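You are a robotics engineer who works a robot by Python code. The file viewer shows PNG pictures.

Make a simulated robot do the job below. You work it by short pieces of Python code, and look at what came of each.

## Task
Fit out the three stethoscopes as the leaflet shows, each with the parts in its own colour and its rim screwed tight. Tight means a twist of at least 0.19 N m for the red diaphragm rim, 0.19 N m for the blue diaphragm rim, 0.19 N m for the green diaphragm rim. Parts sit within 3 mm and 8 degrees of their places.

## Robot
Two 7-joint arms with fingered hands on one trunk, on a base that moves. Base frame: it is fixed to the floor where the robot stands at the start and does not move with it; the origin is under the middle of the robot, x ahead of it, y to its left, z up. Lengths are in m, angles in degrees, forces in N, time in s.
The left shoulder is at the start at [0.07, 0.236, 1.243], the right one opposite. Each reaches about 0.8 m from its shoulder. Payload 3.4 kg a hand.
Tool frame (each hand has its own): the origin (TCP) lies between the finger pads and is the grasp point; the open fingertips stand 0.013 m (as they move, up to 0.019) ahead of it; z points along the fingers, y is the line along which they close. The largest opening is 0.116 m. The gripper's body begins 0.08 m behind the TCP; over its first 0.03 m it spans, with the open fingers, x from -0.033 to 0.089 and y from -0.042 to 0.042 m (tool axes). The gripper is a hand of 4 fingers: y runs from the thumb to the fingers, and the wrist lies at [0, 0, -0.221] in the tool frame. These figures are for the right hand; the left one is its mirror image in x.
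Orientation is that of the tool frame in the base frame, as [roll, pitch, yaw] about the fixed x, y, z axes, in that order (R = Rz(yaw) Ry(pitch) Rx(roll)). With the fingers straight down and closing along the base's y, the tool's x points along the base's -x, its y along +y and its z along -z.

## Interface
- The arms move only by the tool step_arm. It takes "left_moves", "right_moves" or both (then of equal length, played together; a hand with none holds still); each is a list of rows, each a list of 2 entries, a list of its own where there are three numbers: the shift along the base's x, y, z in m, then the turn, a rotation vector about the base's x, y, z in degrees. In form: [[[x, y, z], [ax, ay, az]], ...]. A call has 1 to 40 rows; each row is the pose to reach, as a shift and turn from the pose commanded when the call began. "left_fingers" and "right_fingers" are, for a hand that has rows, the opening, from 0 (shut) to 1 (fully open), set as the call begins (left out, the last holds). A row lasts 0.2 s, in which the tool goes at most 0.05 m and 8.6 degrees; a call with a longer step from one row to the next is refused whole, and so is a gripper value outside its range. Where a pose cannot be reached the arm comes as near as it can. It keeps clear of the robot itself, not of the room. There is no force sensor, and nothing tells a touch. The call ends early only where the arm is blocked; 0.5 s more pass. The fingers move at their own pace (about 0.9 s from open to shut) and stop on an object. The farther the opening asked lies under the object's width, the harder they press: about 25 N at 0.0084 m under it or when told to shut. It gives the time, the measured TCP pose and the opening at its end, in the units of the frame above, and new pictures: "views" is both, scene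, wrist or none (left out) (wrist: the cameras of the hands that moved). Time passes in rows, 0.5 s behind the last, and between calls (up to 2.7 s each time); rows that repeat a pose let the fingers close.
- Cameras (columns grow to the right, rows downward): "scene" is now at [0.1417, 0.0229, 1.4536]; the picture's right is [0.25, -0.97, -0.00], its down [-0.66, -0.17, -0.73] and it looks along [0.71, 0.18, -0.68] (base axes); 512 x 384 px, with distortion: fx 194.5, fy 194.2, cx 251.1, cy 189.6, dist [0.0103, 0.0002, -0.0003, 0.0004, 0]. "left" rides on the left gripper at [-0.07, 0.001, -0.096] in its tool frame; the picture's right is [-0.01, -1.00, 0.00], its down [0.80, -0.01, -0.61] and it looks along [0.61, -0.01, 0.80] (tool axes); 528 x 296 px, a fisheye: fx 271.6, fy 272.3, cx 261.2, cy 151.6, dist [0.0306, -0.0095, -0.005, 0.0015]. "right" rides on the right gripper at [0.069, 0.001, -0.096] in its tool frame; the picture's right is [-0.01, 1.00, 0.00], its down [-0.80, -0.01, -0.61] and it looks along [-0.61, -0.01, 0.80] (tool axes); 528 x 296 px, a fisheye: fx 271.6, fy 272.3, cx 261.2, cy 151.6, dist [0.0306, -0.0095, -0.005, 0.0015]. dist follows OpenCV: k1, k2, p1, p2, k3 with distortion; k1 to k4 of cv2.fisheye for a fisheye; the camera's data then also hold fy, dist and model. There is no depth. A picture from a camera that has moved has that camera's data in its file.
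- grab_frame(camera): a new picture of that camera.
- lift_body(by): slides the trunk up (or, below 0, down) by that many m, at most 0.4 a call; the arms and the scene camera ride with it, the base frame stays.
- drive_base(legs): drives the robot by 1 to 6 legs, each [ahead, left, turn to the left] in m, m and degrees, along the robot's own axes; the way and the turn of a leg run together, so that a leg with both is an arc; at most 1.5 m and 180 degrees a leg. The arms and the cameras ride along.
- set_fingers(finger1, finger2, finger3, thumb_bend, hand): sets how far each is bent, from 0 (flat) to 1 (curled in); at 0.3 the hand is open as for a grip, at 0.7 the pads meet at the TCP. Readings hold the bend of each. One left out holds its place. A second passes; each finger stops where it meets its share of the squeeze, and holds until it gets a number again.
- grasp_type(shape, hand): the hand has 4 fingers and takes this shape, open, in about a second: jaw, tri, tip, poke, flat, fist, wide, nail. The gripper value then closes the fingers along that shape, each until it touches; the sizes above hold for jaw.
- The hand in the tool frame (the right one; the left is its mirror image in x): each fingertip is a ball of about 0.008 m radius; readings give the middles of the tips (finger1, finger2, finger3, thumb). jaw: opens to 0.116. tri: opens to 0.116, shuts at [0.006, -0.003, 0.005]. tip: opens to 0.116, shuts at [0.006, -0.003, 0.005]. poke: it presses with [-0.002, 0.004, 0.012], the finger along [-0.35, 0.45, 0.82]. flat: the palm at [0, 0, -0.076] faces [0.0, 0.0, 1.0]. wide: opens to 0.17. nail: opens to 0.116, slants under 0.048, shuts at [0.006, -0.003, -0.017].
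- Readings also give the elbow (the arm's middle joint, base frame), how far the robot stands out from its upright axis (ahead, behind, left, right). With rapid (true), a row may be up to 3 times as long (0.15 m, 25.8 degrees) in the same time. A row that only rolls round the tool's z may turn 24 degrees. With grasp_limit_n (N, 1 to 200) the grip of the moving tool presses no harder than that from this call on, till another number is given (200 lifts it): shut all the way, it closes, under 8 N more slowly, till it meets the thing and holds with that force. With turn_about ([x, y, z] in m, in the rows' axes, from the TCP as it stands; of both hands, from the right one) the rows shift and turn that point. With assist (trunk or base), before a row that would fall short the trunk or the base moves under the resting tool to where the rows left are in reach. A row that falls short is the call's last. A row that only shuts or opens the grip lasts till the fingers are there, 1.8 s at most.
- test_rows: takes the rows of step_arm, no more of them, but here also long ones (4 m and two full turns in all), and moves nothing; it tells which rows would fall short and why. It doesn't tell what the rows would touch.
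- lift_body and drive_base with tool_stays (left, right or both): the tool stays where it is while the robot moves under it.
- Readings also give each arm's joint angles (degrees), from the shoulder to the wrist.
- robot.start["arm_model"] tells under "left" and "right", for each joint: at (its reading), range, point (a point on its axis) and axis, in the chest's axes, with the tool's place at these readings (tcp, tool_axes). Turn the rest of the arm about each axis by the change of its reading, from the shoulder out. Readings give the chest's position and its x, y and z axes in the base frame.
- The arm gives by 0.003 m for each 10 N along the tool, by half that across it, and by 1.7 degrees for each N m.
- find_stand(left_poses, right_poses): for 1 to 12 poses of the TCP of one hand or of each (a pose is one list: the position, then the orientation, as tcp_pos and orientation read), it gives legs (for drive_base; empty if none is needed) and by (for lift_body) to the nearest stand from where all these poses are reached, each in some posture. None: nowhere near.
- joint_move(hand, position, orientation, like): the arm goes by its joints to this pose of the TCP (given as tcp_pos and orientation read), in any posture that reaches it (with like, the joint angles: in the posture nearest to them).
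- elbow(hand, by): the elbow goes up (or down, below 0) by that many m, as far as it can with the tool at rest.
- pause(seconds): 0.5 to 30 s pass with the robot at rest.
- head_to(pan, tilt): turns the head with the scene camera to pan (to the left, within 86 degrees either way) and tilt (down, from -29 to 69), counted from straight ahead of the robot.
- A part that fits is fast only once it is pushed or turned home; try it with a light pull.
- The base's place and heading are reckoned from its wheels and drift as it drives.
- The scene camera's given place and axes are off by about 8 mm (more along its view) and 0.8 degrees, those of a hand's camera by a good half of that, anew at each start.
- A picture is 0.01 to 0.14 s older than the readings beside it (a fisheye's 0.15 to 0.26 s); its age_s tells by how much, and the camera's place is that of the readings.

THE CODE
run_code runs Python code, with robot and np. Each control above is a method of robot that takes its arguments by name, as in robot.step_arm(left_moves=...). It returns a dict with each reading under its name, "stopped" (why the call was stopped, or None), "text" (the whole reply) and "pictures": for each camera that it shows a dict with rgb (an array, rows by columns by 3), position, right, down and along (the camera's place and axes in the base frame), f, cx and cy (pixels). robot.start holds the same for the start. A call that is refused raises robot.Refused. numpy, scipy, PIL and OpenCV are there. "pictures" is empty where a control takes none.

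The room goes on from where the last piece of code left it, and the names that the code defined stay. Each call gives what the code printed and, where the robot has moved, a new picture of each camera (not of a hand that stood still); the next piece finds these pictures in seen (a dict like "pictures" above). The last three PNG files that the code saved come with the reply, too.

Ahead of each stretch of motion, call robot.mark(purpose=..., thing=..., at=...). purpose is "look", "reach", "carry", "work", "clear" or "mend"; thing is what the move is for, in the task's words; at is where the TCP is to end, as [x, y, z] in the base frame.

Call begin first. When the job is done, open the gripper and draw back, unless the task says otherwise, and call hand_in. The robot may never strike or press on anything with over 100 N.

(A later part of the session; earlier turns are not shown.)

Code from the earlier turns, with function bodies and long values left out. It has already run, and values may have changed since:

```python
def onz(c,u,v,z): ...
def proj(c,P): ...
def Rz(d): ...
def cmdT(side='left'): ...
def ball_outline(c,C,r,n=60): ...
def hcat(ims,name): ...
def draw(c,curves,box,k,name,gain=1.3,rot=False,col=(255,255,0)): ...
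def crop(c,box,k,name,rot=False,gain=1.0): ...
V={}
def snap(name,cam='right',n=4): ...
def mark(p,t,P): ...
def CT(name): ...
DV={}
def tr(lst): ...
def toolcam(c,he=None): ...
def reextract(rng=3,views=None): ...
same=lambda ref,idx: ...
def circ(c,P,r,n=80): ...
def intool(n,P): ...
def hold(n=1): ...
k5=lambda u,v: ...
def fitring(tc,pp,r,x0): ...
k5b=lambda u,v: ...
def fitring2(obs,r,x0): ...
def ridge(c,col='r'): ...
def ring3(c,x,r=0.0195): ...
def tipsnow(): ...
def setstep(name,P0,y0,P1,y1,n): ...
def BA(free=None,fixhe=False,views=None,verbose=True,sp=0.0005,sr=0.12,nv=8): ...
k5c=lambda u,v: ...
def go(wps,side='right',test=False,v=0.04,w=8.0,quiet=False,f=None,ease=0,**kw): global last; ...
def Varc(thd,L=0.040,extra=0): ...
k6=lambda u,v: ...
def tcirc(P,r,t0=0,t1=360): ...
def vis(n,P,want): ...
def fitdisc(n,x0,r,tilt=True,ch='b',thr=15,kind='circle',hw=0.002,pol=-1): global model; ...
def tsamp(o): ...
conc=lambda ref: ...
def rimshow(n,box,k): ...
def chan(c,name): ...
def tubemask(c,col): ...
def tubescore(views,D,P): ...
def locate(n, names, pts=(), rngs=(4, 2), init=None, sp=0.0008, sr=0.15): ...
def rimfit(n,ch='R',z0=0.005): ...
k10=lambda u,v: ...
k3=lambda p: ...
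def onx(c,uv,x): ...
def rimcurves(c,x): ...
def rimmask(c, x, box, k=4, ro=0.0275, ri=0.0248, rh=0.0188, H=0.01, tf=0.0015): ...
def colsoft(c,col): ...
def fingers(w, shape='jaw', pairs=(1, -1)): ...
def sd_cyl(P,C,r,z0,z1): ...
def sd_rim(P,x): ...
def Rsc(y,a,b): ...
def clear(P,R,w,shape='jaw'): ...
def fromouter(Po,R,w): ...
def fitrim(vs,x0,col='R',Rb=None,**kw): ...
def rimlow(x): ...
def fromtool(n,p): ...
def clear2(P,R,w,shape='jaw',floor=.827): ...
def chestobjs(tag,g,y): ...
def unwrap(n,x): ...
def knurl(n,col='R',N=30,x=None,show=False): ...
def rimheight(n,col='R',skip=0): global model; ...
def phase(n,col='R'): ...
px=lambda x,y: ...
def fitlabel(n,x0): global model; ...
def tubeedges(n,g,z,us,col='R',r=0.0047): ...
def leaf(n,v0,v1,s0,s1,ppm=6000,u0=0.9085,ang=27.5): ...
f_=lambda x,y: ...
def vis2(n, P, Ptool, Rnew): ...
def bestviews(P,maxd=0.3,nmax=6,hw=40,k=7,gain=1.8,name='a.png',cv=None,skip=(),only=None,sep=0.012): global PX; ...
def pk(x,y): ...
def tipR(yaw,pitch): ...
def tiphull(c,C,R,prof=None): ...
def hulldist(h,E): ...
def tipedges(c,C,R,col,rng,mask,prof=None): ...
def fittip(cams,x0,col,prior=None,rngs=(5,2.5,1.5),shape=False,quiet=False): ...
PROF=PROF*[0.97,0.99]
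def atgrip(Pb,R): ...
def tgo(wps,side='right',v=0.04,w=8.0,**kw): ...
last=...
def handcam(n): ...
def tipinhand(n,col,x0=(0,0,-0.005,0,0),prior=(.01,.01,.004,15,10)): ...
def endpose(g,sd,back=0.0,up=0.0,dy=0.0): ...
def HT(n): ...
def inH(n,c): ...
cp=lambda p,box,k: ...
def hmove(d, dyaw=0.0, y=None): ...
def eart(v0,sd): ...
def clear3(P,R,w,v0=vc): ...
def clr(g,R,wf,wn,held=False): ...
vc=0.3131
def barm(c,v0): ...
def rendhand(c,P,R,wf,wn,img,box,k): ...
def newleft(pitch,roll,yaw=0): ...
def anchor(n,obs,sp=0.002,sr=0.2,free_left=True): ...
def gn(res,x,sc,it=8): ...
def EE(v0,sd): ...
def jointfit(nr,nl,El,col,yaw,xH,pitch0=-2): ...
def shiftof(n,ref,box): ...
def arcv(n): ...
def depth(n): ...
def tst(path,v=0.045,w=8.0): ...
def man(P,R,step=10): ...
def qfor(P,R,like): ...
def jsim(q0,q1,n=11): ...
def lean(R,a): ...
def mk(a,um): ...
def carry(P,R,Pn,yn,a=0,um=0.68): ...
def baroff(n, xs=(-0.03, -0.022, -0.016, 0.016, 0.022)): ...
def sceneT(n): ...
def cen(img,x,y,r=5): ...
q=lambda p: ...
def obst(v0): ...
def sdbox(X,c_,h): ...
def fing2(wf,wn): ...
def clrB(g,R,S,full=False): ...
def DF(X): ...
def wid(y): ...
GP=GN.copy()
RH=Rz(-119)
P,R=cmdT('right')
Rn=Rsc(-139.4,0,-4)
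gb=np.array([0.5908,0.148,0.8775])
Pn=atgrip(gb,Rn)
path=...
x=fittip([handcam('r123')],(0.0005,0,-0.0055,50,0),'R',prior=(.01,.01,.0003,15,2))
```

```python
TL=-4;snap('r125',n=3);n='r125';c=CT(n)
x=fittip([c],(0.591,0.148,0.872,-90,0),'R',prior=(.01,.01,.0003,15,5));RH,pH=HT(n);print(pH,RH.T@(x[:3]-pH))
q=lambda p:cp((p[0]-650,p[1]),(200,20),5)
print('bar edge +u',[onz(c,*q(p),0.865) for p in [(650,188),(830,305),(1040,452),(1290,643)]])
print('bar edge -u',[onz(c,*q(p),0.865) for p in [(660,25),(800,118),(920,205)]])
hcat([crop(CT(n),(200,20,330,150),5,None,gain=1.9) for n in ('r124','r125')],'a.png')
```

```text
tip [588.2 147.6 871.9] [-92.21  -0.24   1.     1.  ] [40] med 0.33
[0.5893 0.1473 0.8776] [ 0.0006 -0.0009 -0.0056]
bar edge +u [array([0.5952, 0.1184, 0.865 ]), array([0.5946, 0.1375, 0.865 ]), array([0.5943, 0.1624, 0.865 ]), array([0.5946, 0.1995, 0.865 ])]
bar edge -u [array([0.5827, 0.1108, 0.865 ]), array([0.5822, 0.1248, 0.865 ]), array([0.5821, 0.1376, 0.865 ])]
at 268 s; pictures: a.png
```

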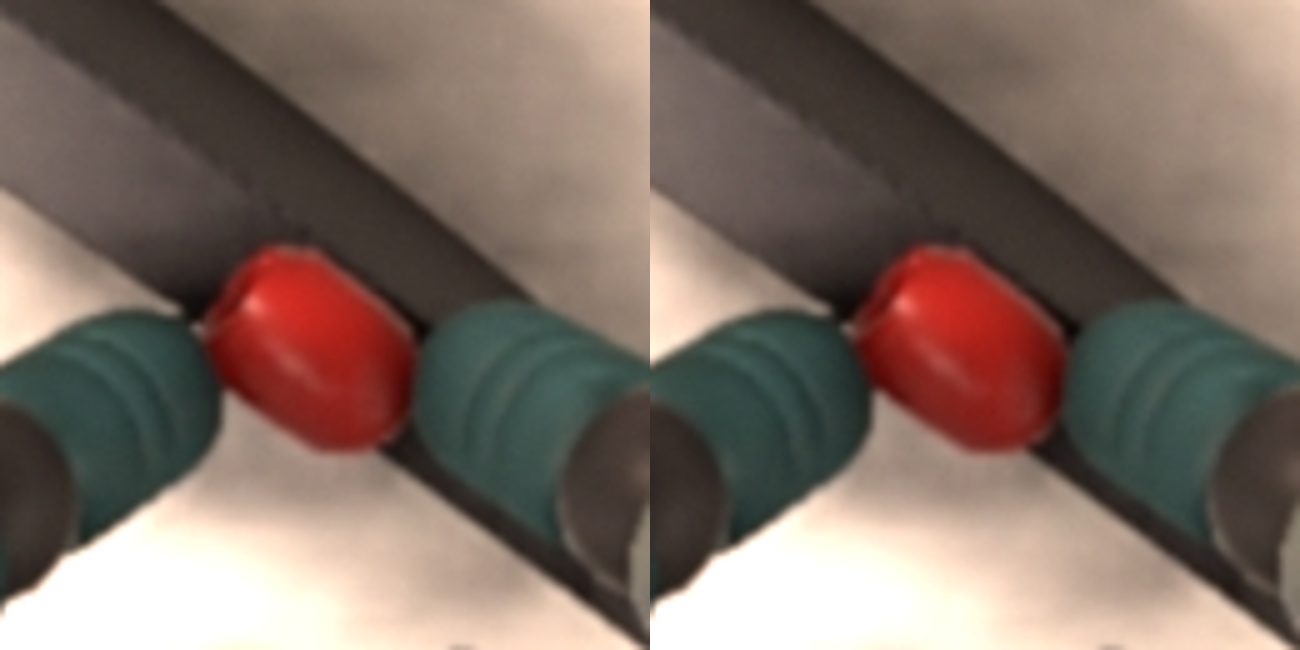

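```python
P,R=cmdT('right');g=P+R@GP;ct=g+RH@[0.0006,-0.0009,0]
tgo([(P+[0,0,-0.0007],R)],f=0.0205/0.116,grasp_limit_n=10,quiet=True)
TL=-9;wp=[]
for t in (1/6,2/6,3/6,4/6,5/6,1):
    Rt=Rsc(-139.4+47.4*t,0,-4-5*t);wp.append((atgrip(g+(ct-g)*min(1,2*t)+[0,0.003*max(0,2*t-1),-0.0007-0.0049*t],Rt),Rt))
tgo(wp,w=8.5,ease=1)
snap('r126',n=3);snap('l46','left',n=4);n='r126';c=CT(n)
x=fittip([c],(0.589,0.148,0.872,-90,0),'R',prior=(.01,.01,.0003,15,5));RH,pH=HT(n);print(pH,RH.T@(x[:3]-pH),last['right_fingertips'])
draw(c,[tiphull(c,x[:3],tipR(*x[3:5]))],(180,0,350,210),5,'a.png',gain=1.9);crop(CT('l46'),(230,0,380,70),9,'b.png',gain=1.7)
```

```text
t 271.1 stopped None tcpT [0.5891 0.1686 0.8806] err mm [-1.8 -0.7  0.8] rot err [-0.21 -0.19 -0.03] w 0.02 q [7.7, 42.4, -48.9, 115.4, 33.0, -77.6, -92.2] elb [ 0.5492 -0.1644  1.1434] chest [0.2314 0.1084 1.3532]
tip [589.  145.3 871.9] [-91.12  -3.66   1.     1.  ] [46] med 0.44
[0.5897 0.1501 0.872 ] [ 0.0048 -0.0005 -0.0001] [[0.0193, 0.0177, 0.0048], [-0.0193, 0.0179, 0.0054], [-0.0189, -0.0181, 0.0035], [0.0182, -0.0192, 0.0053]]
at 271 s; pictures: scene, right, a.png, b.png
```

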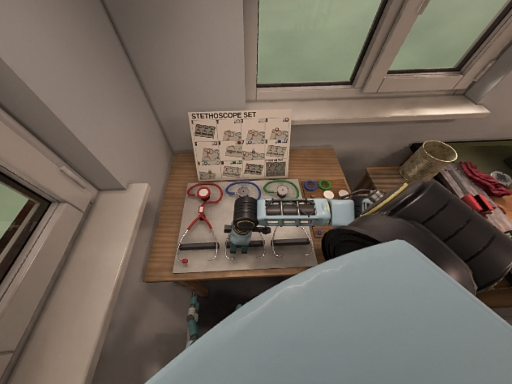

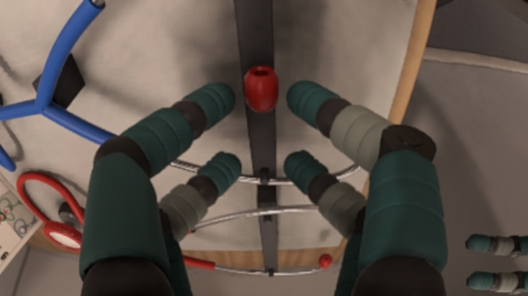

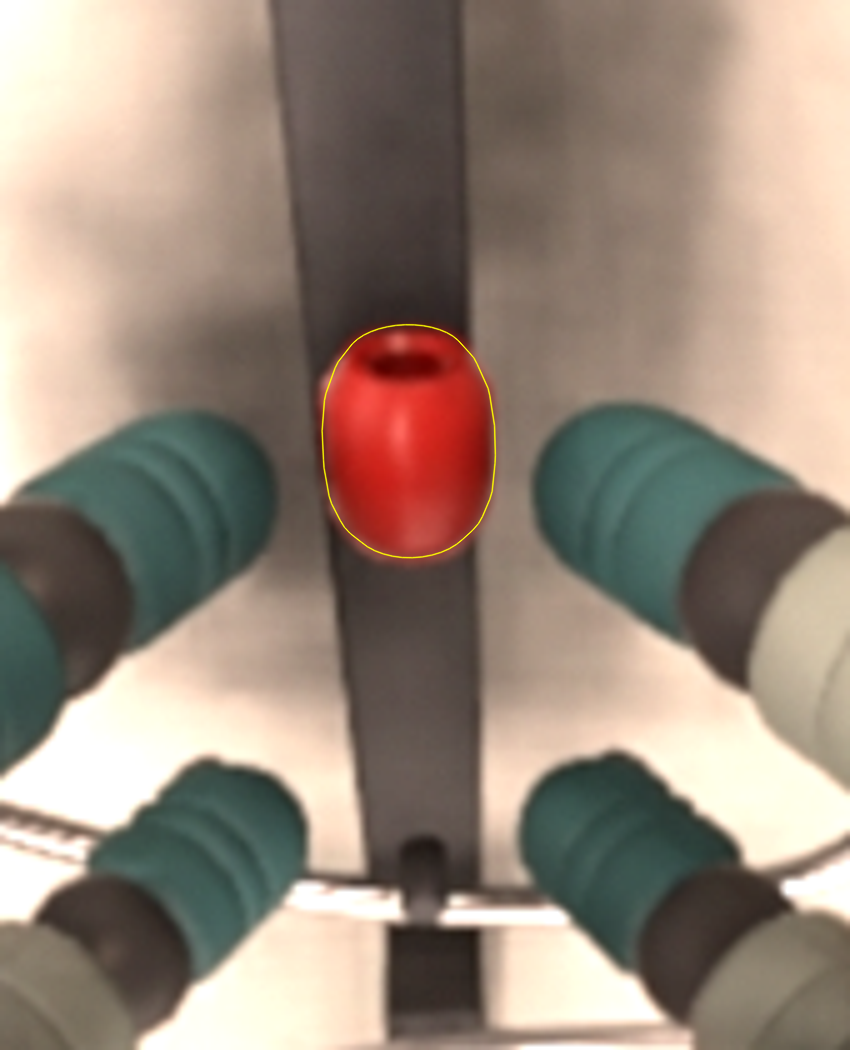

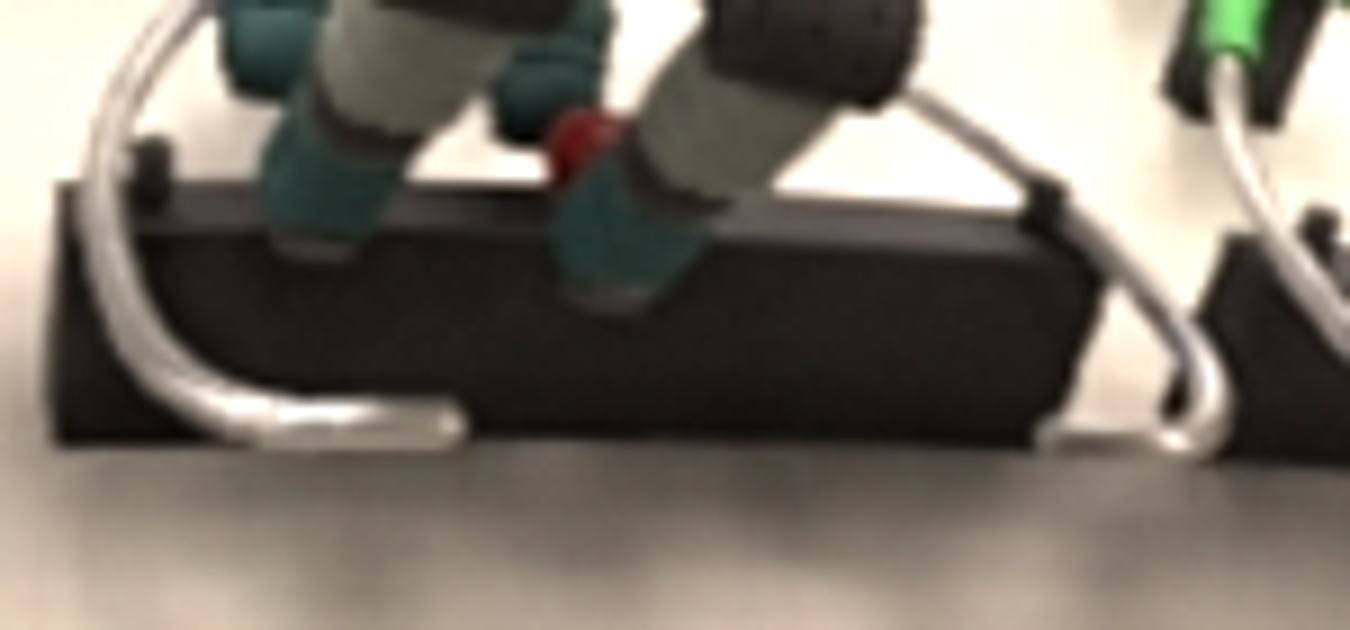

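```python
P,R=cmdT('right')
tgo([(P+[-0.0003,-0.0023,0],R)],quiet=True)
tgo(hold(1),f=0.009/0.116,grasp_limit_n=4)
snap('r127',n=3);n='r127';c=CT(n)
x=fittip([c],(0.589,0.145,0.872,-90,0),'R',prior=(.01,.01,.0003,15,5));RH,pH=HT(n);print(pH,RH.T@(x[:3]-pH),last['right_fingertips'])
draw(c,[tiphull(c,x[:3],tipR(*x[3:5]))],(200,40,330,150),8,'a.png',gain=1.7)
```

```text
t 272.6 stopped None tcpT [0.59   0.167  0.8779] err mm [-0.6  0.1 -1.9] rot err [-0.21 -0.19 -0.13] w 0.0103 q [7.4, 42.7, -48.8, 115.6, 33.0, -77.4, -92.0] elb [ 0.5524 -0.167   1.1415] chest [0.2314 0.1085 1.3532]
tip [589.2 147.5 872.1] [-91.23   1.95   1.     1.  ] [34] med 0.2
[0.5899 0.1491 0.8729] [ 0.0017 -0.0007 -0.0009] [[0.0184, 0.0124, 0.0039], [-0.0195, 0.0092, 0.0032], [-0.019, -0.009, 0.0015], [0.0184, -0.0124, 0.0041]]
at 273 s; pictures: scene, right, a.png
```

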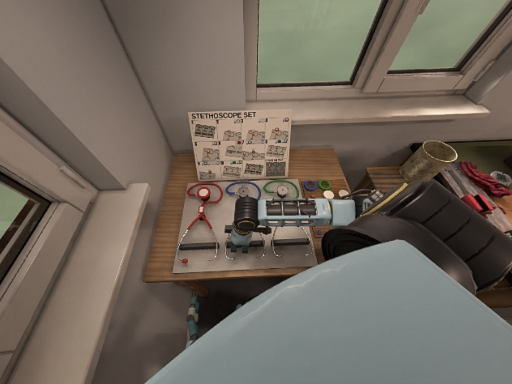

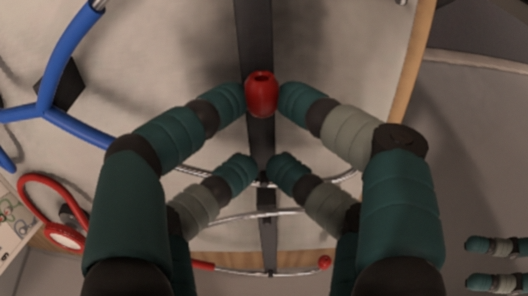

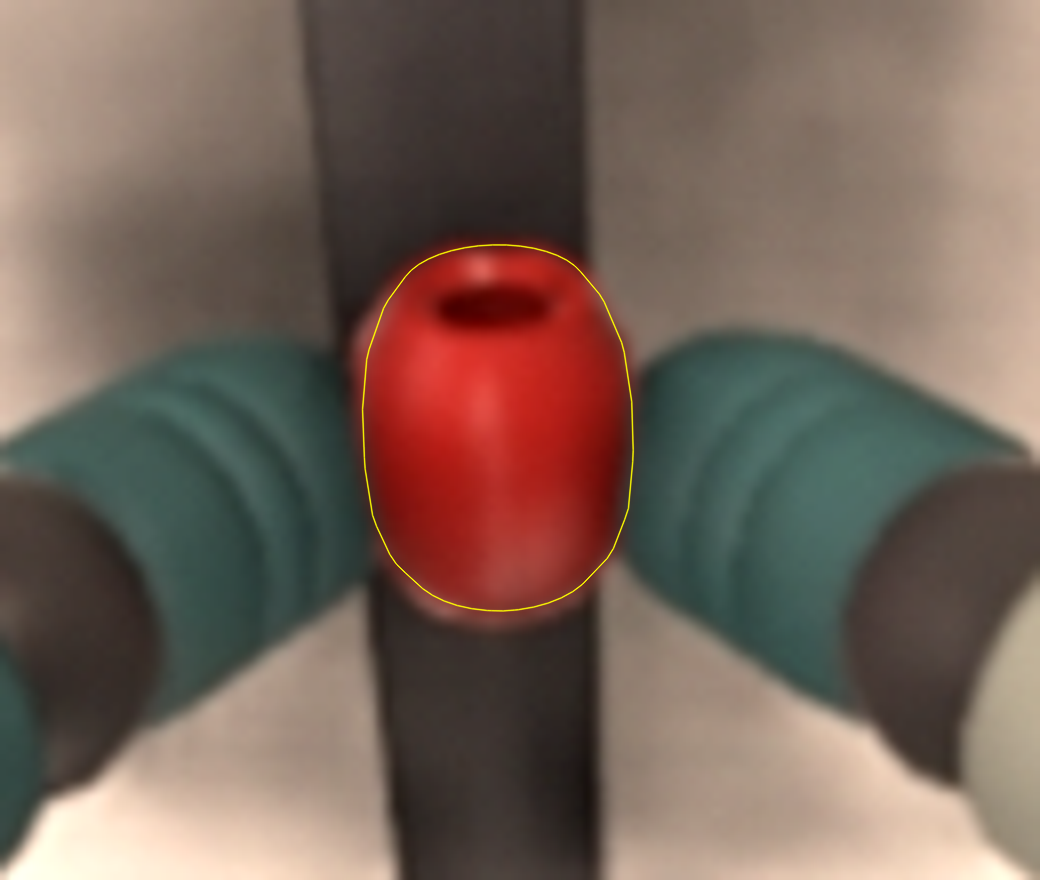

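```python
snap('r128',n=3);snap('l47','left',n=4)
ims=[]
for n in ('r126','r127','r128'):
    c=toolcam(V[n]);ims.append(draw(c,[ball_outline(c,p,0.008) for p in V[n]['tips']],(215,55,310,130),5,None,gain=1.7))
hcat(ims,'a.png');hcat([crop(CT(n),(275,0,325,45),14,None,gain=1.7) for n in ('l46','l47')],'b.png')
```

```text
at 273 s; pictures: a.png, b.png
```

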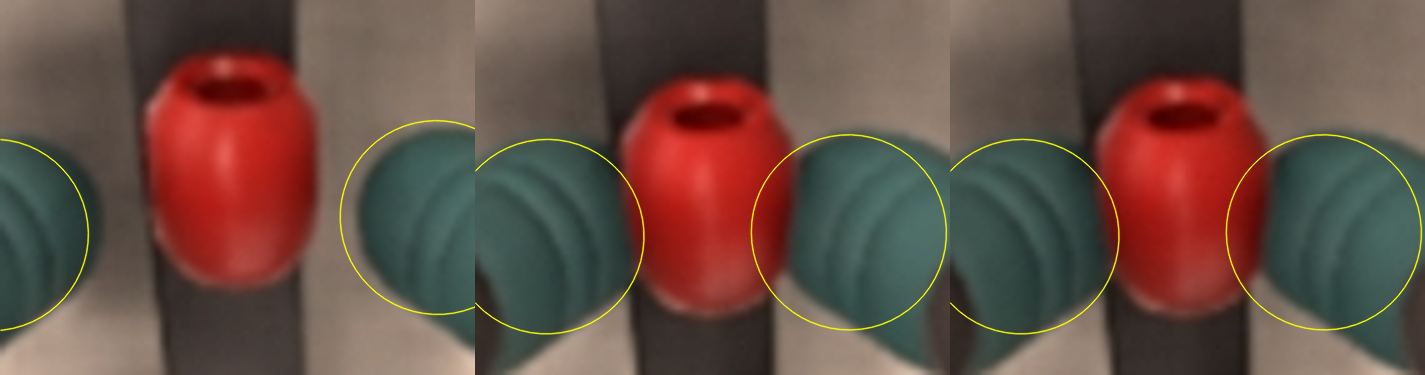

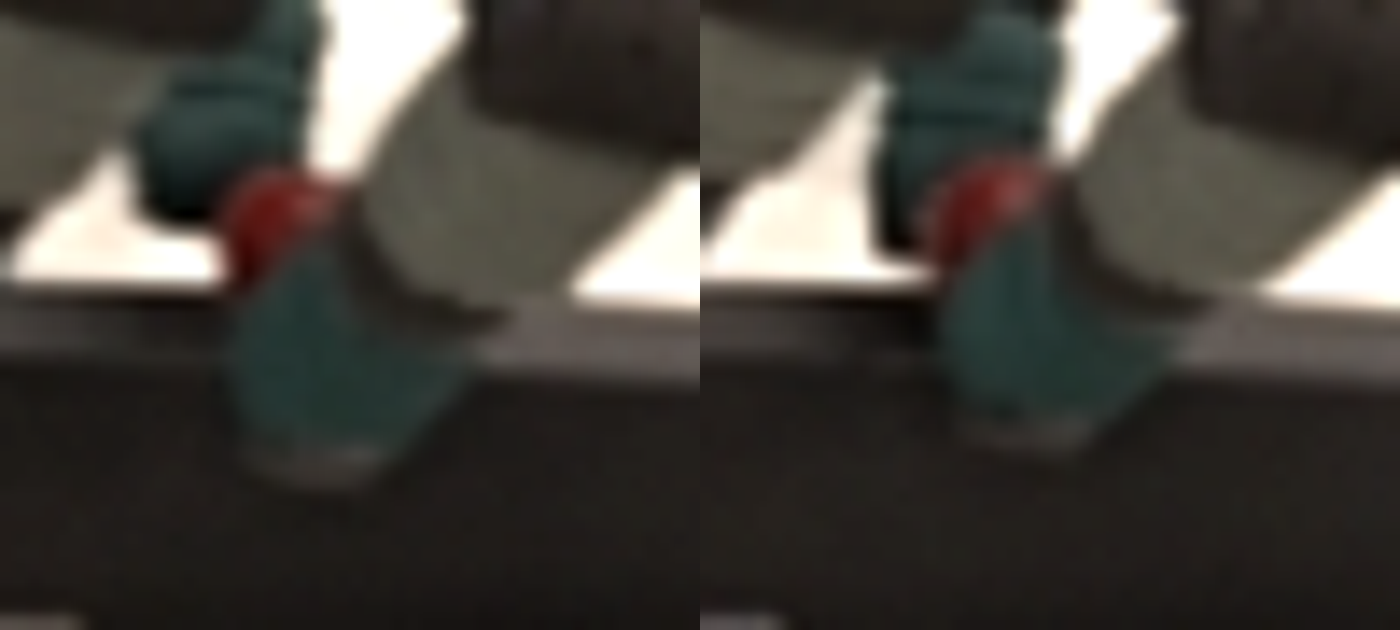

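```python
P,R=cmdT('right');g=P+R@GP;Rn=Rsc(-89.3,0,-9);g1=np.array([0.5358,0.2928,g[2]-0.0045]);Pn=atgrip(g1,Rn);print(g,g1)
mark('carry','red ear tip',Pn)
tgo([(P+[0,0,0.008],R),(P+[-0.002,0.008,0.02],R),(Pn+[0.018,-0.05,0.028],Rn),(Pn+[0.002,-0.006,0.02],Rn),(Pn+[0,0,0.008],Rn),(Pn,Rn)],v=0.04,ease=2)
snap('r129',n=4);snap('l48','left',n=6);print(last['right_fingertips'])
x=fittip([handcam('r129')],(0.002,0,0,0,0),'R',prior=(.01,.01,.01,15,20))
crop(CT('r129'),(205,0,325,230),5,'a.png',gain=1.7);crop(CT('l48'),(90,10,230,95),10,'b.png',gain=1.7)
```

```text
[0.5895 0.149  0.8719] [0.5358 0.2928 0.8674]
t 275.5 stopped None tcpT [0.5358 0.3103 0.8756] err mm [-0.3 -0.4  0.3] rot err [0.2 0.  0. ] w 0.0107 q [20.1, 14.8, -59.4, 95.2, 24.6, -83.7, -88.9] elb [ 0.5334 -0.0304  1.1044] chest [0.2313 0.1094 1.3539]
[[0.0197, 0.0135, 0.0039], [-0.0183, 0.0069, 0.0032], [-0.019, -0.009, 0.0015], [0.0184, -0.0124, 0.0041]]
tip [ 2.9 -0.9  1.1] [ 0.23 -4.03  1.    1.  ] [33] med 0.2
at 276 s; pictures: scene, right, a.png, b.png
```

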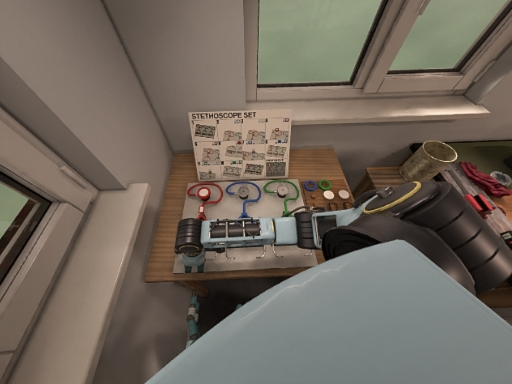

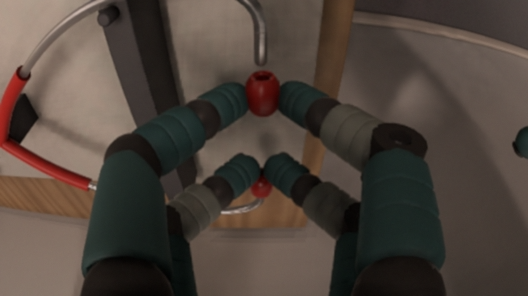

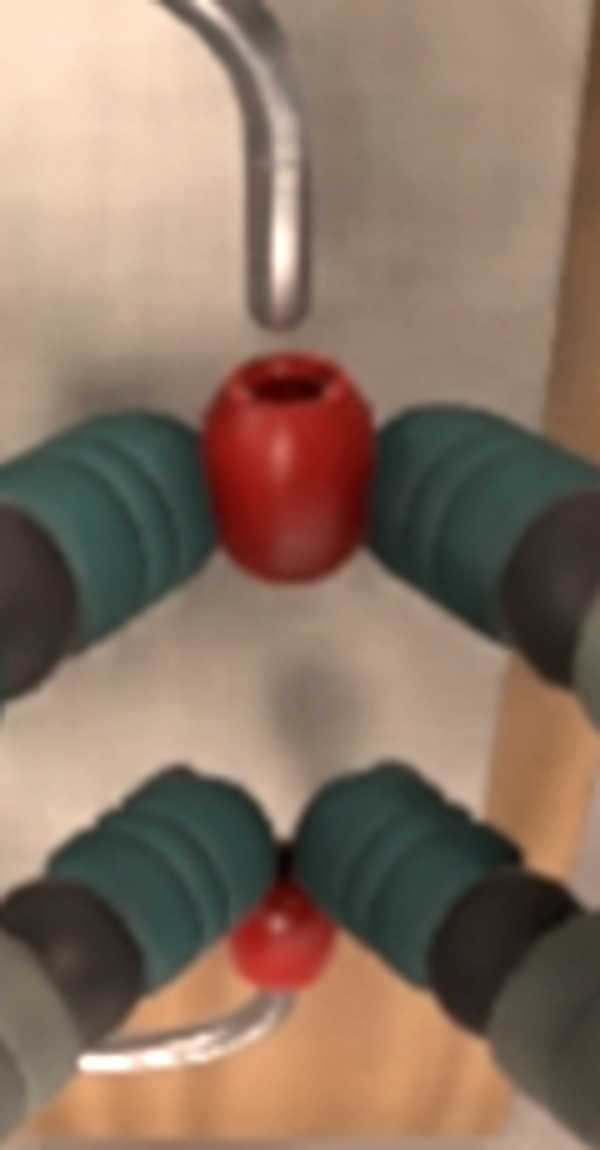

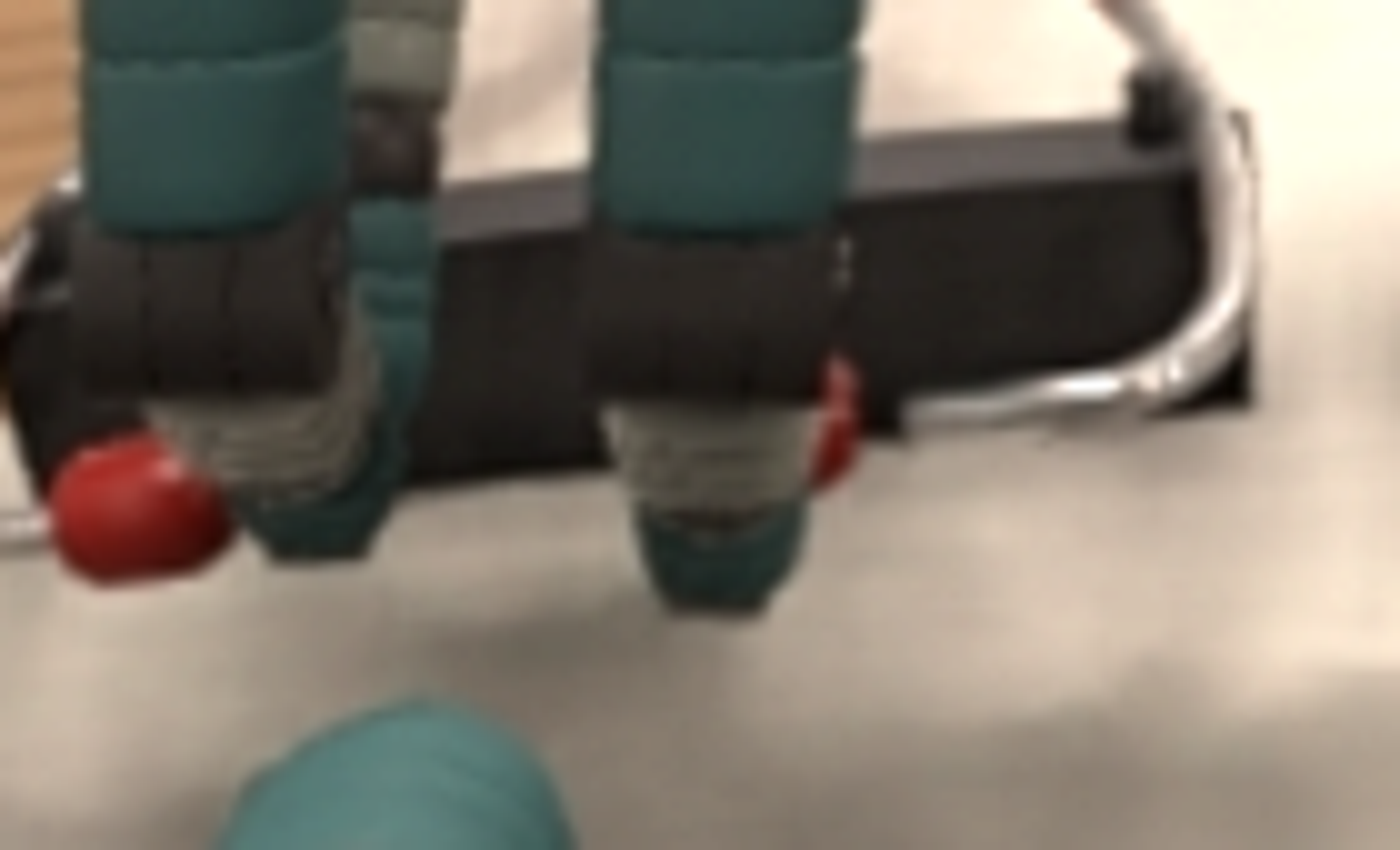

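```python
hcat([crop(CT('r129'),(245,45,281,90),16,None,gain=1.7),crop(CT('l48'),(165,36,200,68),22,None,gain=1.7)],'a.png');print(shiftof('l48','l33',(195,35,222,62)))
```

```text
[-1.1172  0.5436]
at 276 s; pictures: a.png
```

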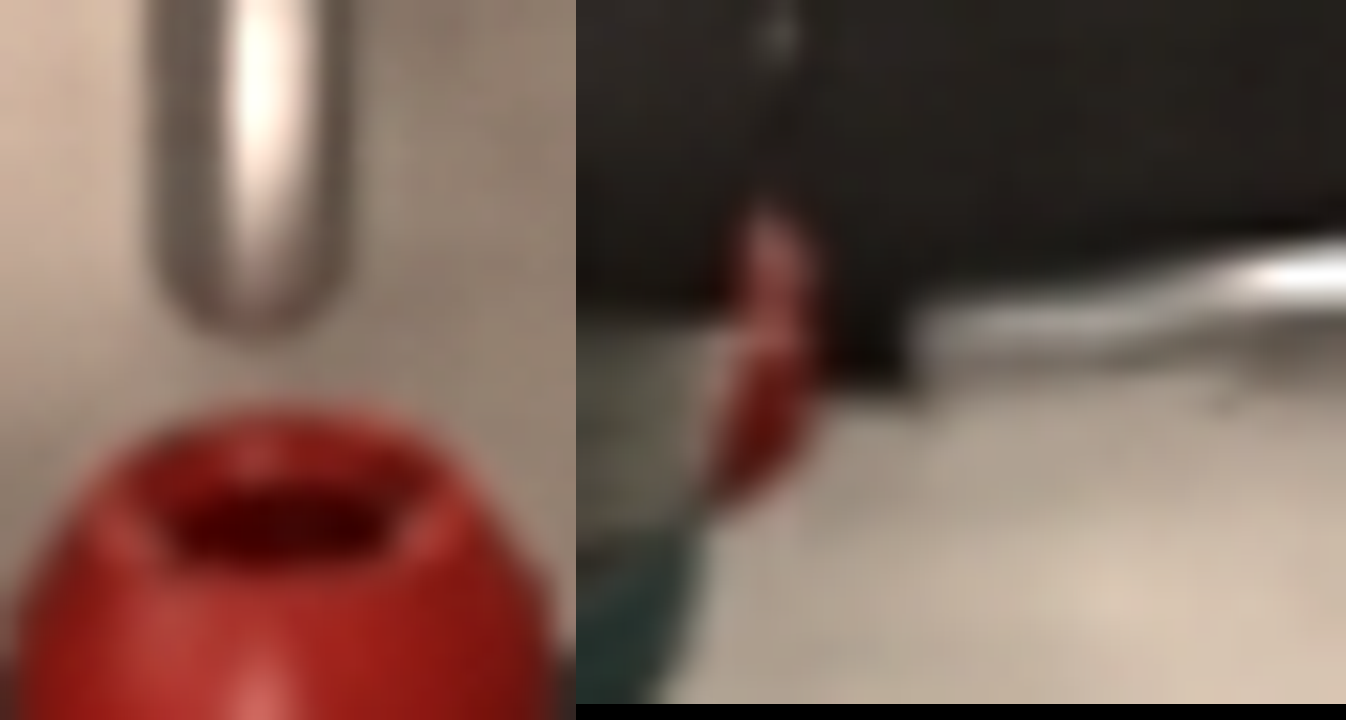

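```python
def leftview(n,box=(195,35,222,62),v0=None):
    # same camera as l33, corrected by the measured picture shift
    sh=shiftof(n,'l33',box);V[n].update({k:V['l33'][k] for k in ('position','right','down','along')});DV[n]=DV['l33'].copy()
    V[n]['cx']=V['l33']['cx']+sh[0];V[n]['cy']=V['l33']['cy']+sh[1];print(n,'shift',np.round(sh,2))
def anchor1(n,P,uv):
    # shift the view in the table plane only
    DV[n]=np.zeros(6);d=np.array(P)-onz(CT(n),*uv,P[2]);DV[n][:3]=d;print(n,'shift',np.round(d*1e3,1))
for bx in [(195,35,222,62),(205,10,260,58),(232,10,460,75)]: print(shiftof('l48','l33',bx))
leftview('l48',(205,10,260,58))
ER=np.array([0.535,vc-0.0362,0.8672])
anchor1('r129',ER,cp((251,290),(245,45),16))
El=np.array([cp((p[0]-576,p[1]),(165,36),22) for p in [(775,202),(805,238),(822,290),(826,370),(812,440),(780,485),(735,512)]])
C,R_,z=jointfit('r129','l48',El,'R',-89,x,pitch0=0)
cl=CT('l48');cr=CT('r129');print(onz(cl,*cp((905-576,358),(165,36),22),0.8672))
hcat([draw(cr,[tiphull(cr,C,R_,PROF*z[6]),proj(cr,eart(vc,-1)[:40]),proj(cr,[C+R_@[0.0087,0,0]])],(240,45,286,122),9,None,gain=1.7),draw(cl,[tiphull(cl,C,R_,PROF*z[5]),proj(cl,eart(vc,-1)[:40])],(150,36,200,68),22,None,gain=1.7)],'a.png')
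```

```text
[-1.1172  0.5436]
[-0.8224 -0.6525]
[-0.9438 -0.6872]
l48 shift [-0.82 -0.65]
r129 shift [-0.4  0.4  0. ]
tip [0.5342 0.2904 0.8687] [-89.18   0.12   1.05   0.98] res [ 0.2 -0.   0.4  0.3 -0.2  0.4  0.6] mouth [0.5343 0.2817 0.8687] in H [ 3.3 -0.9  1.6]
[0.5341 0.2772 0.8672]
at 276 s; pictures: a.png
```

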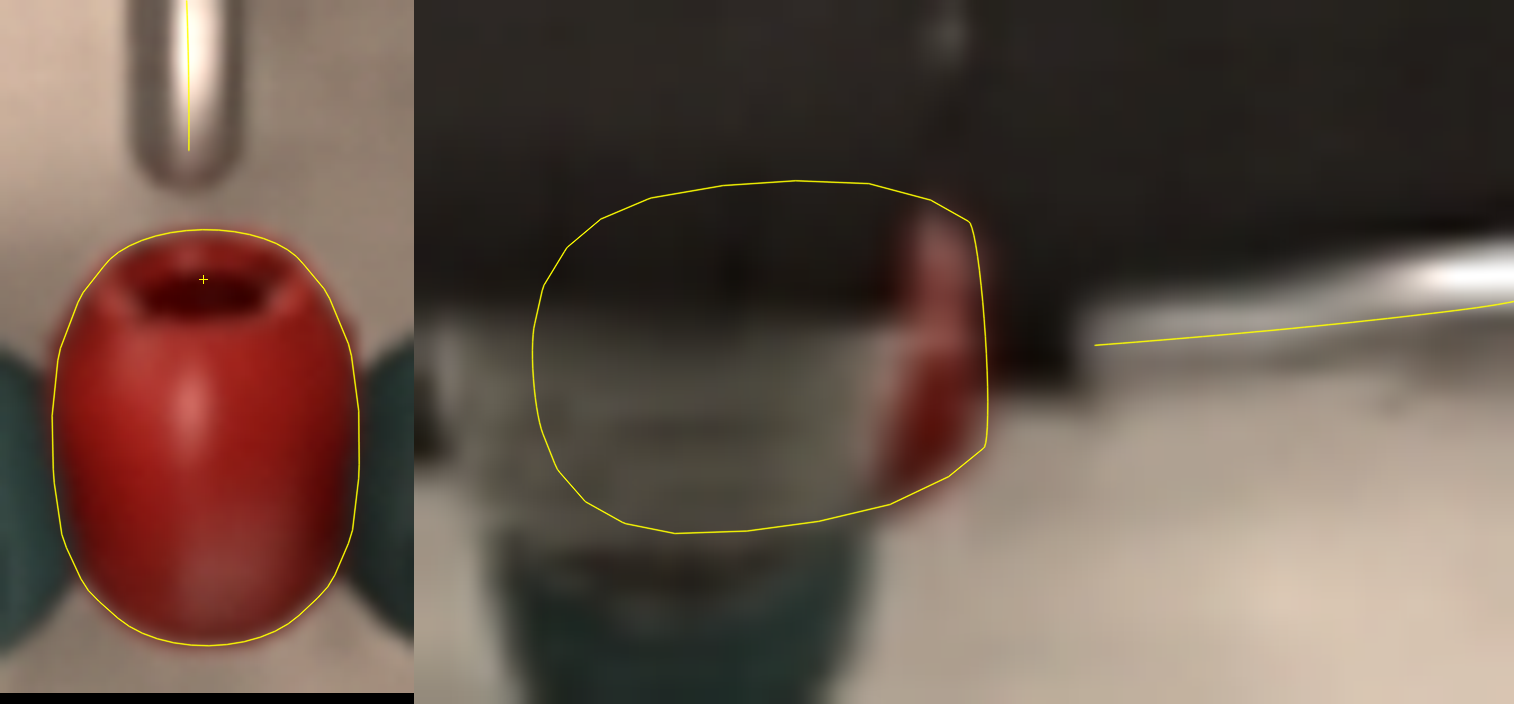

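```python
P,R=cmdT('right')
mark('work','red ear tip',P+[0,-0.016,0])
tgo([(P+[0.0008,-0.003,-0.0018],R)],ease=1)
snap('r130',n=3);snap('l49','left',n=6);print(last['right_fingertips'])
hcat([crop(CT('r130'),(245,45,281,90),16,None,gain=1.7),crop(CT('l49'),(165,36,200,68),22,None,gain=1.7)],'a.png');print(shiftof('l49','l48',(205,10,260,58)))
```

```text
t 276.2 stopped None tcpT [0.5359 0.3085 0.8747] err mm [-1.   0.8  1.2] rot err [0.1 0.  0. ] w 0.0107 q [19.9, 15.4, -59.3, 95.5, 24.6, -83.4, -89.0] elb [ 0.5331 -0.0322  1.1058] chest [0.2313 0.1093 1.3539]
[[0.0197, 0.0135, 0.0039], [-0.0183, 0.0069, 0.0032], [-0.019, -0.009, 0.0015], [0.0184, -0.0124, 0.0041]]
[0.0553 0.037 ]
at 276 s; pictures: scene, a.png
```

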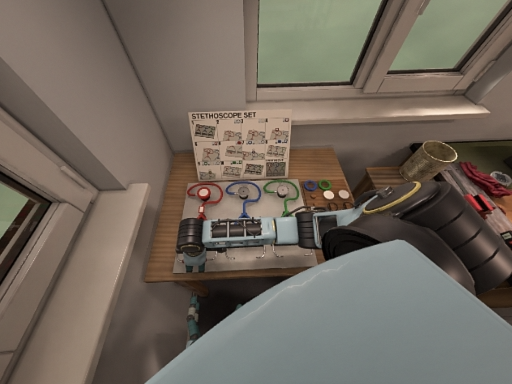

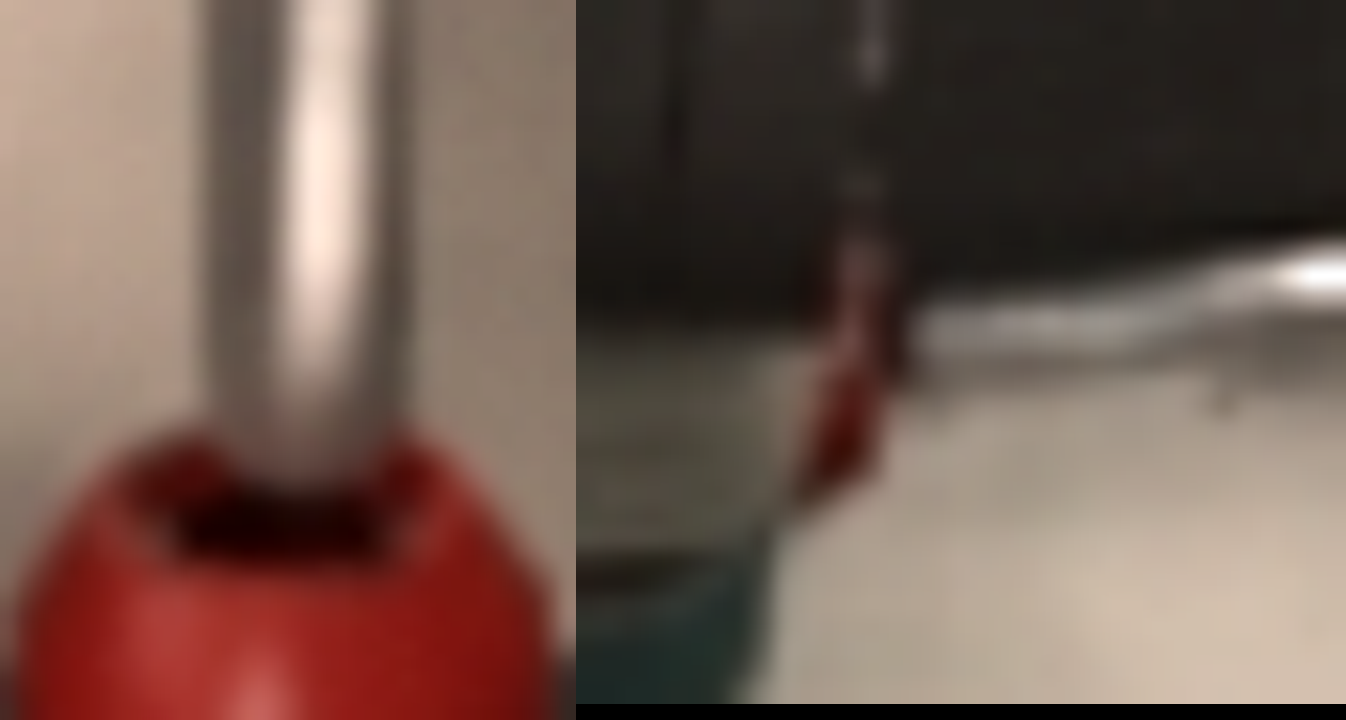

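```python
P,R=cmdT('right')
tgo([(P+[-0.0003,-0.0035,-0.0004],R)],quiet=True)
snap('r131',n=1)
tgo([(P+[-0.0003,-0.0055,-0.0004],R),(P+[-0.0002,-0.008,-0.0004],R),(P+[0,-0.0105,-0.0004],R),(P+[0.0002,-0.013,-0.0004],R)],f=0.003/0.116,grasp_limit_n=20)
snap('r132',n=2);snap('l50','left',n=4);print(last['right_fingertips'])
for n in ('r130','r131','r132'): x=fittip([handcam(n)],(0.002,0,0,0,0),'R',prior=(.01,.01,.01,15,20))
hcat([crop(CT(n),(215,0,310,130),5,None,gain=1.7) for n in ('r130','r131','r132')],'a.png');hcat([crop(CT(n),(140,25,225,75),9,None,gain=1.7) for n in ('l49','l50')],'b.png');print(shiftof('l50','l48',(215,10,260,58)))
```

```text
t 278.0 stopped None tcpT [0.5365 0.2993 0.8733] err mm [-0.6  4.5  0.2] rot err [ 0.4  0.  -0. ] w 0.0097 q [18.7, 17.5, -59.2, 97.9, 24.7, -83.1, -88.8] elb [ 0.5325 -0.0418  1.1043] chest [0.2298 0.112  1.3544]
[[0.0193, 0.0119, 0.004], [-0.0195, 0.0048, 0.0016], [-0.0189, -0.0049, 0.0014], [0.0182, -0.0107, 0.0049]]
tip [ 2.4 -0.9  0.3] [ 0.73 -0.97  1.    1.  ] [30] med 0.22
tip [ 1.6 -0.8  0.2] [-0.47 -4.7   1.    1.  ] [37] med 0.26
tip [ 0.9 -0.9  1.4] [-1.48 -5.35  1.    1.  ] [28] med 0.19
[ 1.1652 -0.1672]
at 278 s; pictures: scene, right, a.png, b.png
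```

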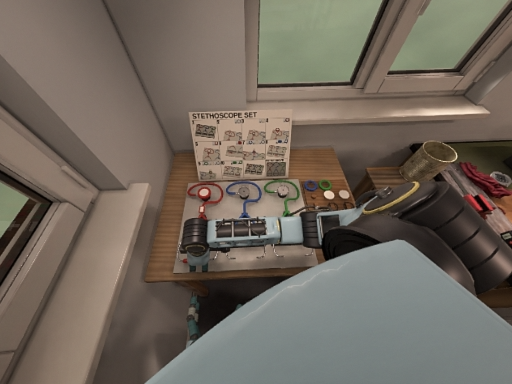

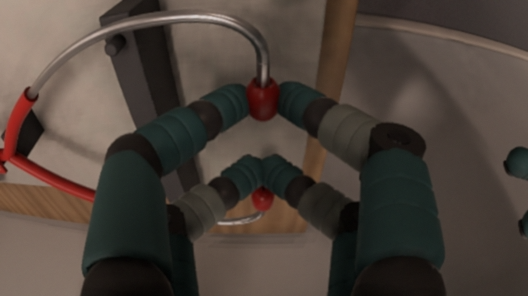

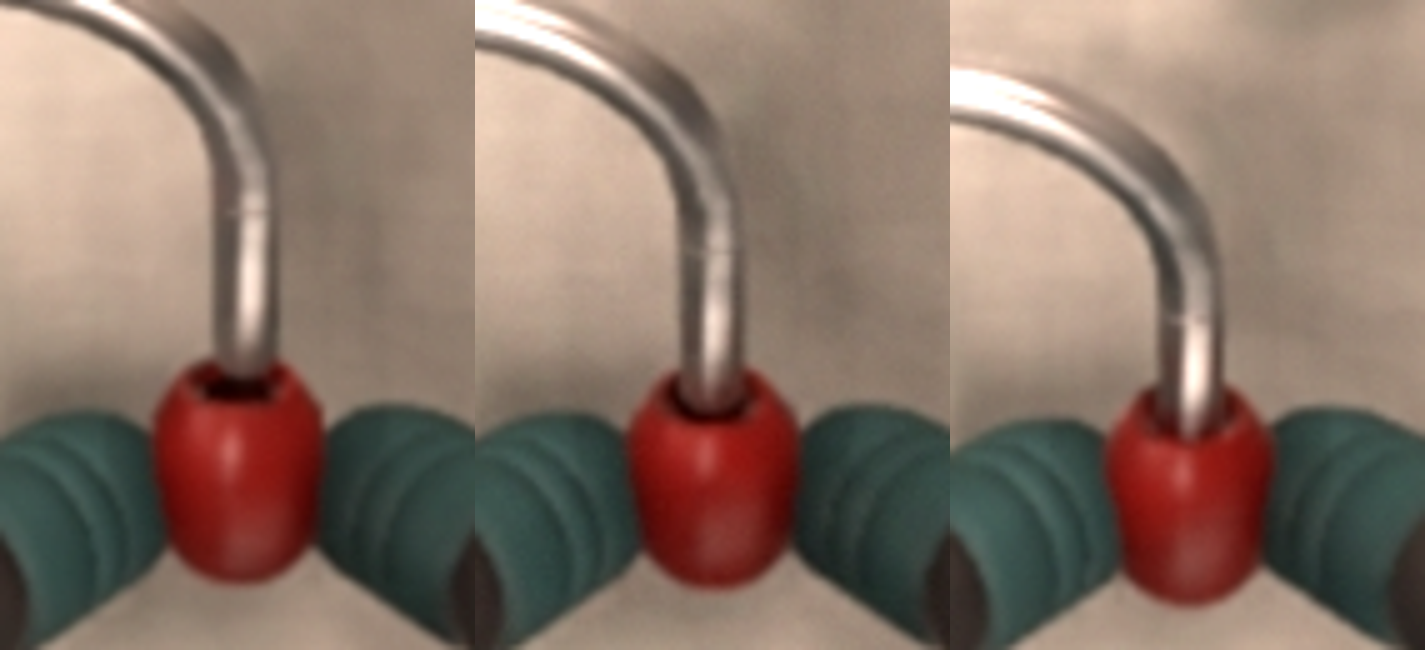

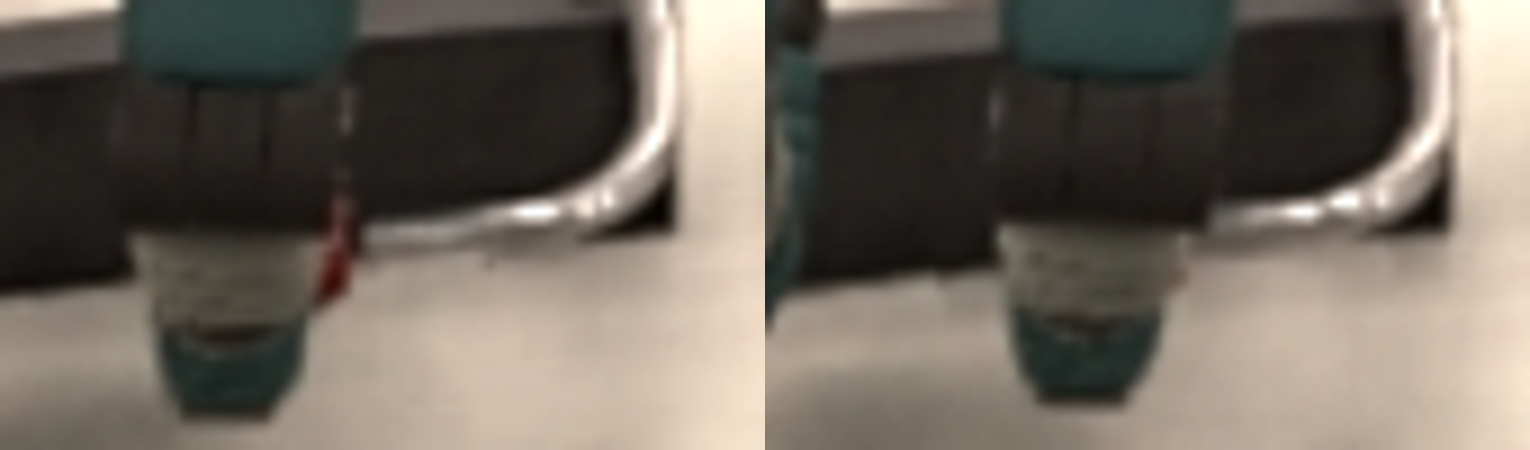

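```python
snap('r133',n=1)
P,R=cmdT('right')
tgo([(P+[0,-0.002,0],R),(P+[0,-0.0035,0],R)])
snap('r134',n=2);print(last['right_fingertips'])
for n in ('r132','r133','r134'): x=fittip([handcam(n)],(0.0,0,0,0,0),'R',prior=(.01,.01,.01,15,20))
hcat([crop(CT(n),(215,0,310,140),5,None,gain=1.7) for n in ('r132','r133','r134')],'a.png')
```

```text
t 278.8 stopped None tcpT [0.5356 0.2947 0.8745] err mm [-1.4  3.4  1.4] rot err [ 0.4  0.  -0.1] w 0.0096 q [18.4, 18.2, -59.1, 98.7, 24.8, -83.1, -88.7] elb [ 0.536  -0.047   1.1047] chest [0.2298 0.1113 1.3528]
[[0.0193, 0.0119, 0.004], [-0.0195, 0.0048, 0.0016], [-0.0189, -0.0049, 0.0014], [0.0182, -0.0107, 0.0049]]
tip [-0.1 -0.8  0. ] [-2.63 -0.89  1.    1.  ] [29] med 0.24
tip [-0.3 -0.8 -0.3] [-2.71  0.2   1.    1.  ] [30] med 0.28
tip [ 0.2 -1.   0.9] [-0.28 -3.42  1.    1.  ] [27] med 0.17
at 279 s; pictures: scene, right, a.png
```

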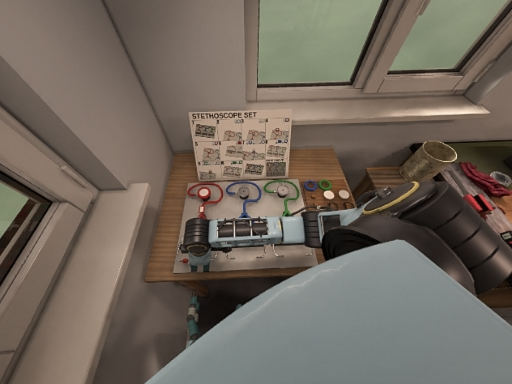

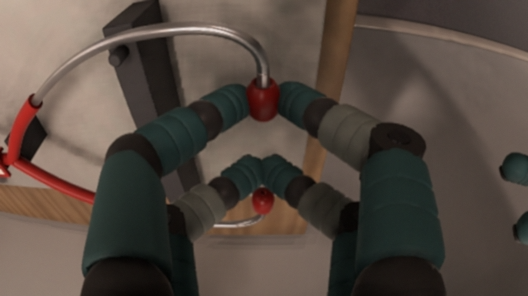

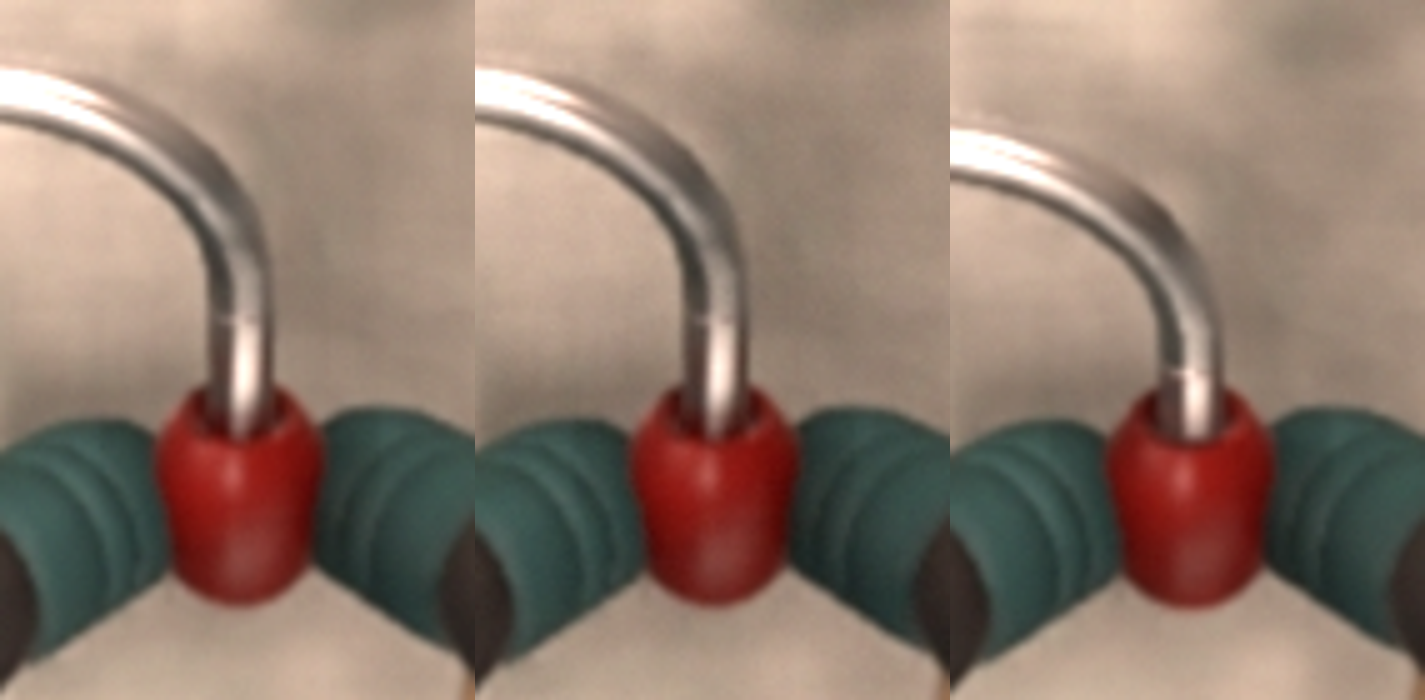

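```python
P,R=cmdT('right')
tgo([(P+[0,-0.0025,0],R)])
snap('r135',n=2)
tgo([(P+[0,0.003,0],R),(P+[0,0.008,0],R)],f=0.009/0.116,grasp_limit_n=4)
snap('r136',n=2);print(last['right_fingertips'])
hcat([crop(CT(n),(215,0,310,140),5,None,gain=1.7) for n in ('r134','r135','r136')],'a.png')
```

```text
t 279.3 stopped None tcpT [0.5363 0.2941 0.8736] err mm [-0.8  5.3  0.5] rot err [ 0.4  0.  -0. ] w 0.0096 q [18.2, 18.6, -59.1, 99.1, 24.8, -83.0, -88.7] elb [ 0.5357 -0.0503  1.1046] chest [0.2304 0.1124 1.3542]
t 280.2 stopped None tcpT [0.537  0.2975 0.872 ] err mm [-0.1 -1.8 -1.1] rot err [ 0.1  -0.1  -0.12] w 0.0095 q [19.1, 17.2, -59.3, 97.4, 24.8, -83.4, -88.8] elb [ 0.5322 -0.0443  1.1041] chest [0.2314 0.1082 1.3544]
[[0.019, 0.0151, 0.0049], [-0.0202, 0.0066, 0.0024], [-0.0191, -0.0073, 0.0018], [0.0177, -0.0118, 0.0041]]
at 280 s; pictures: scene, right, a.png
```

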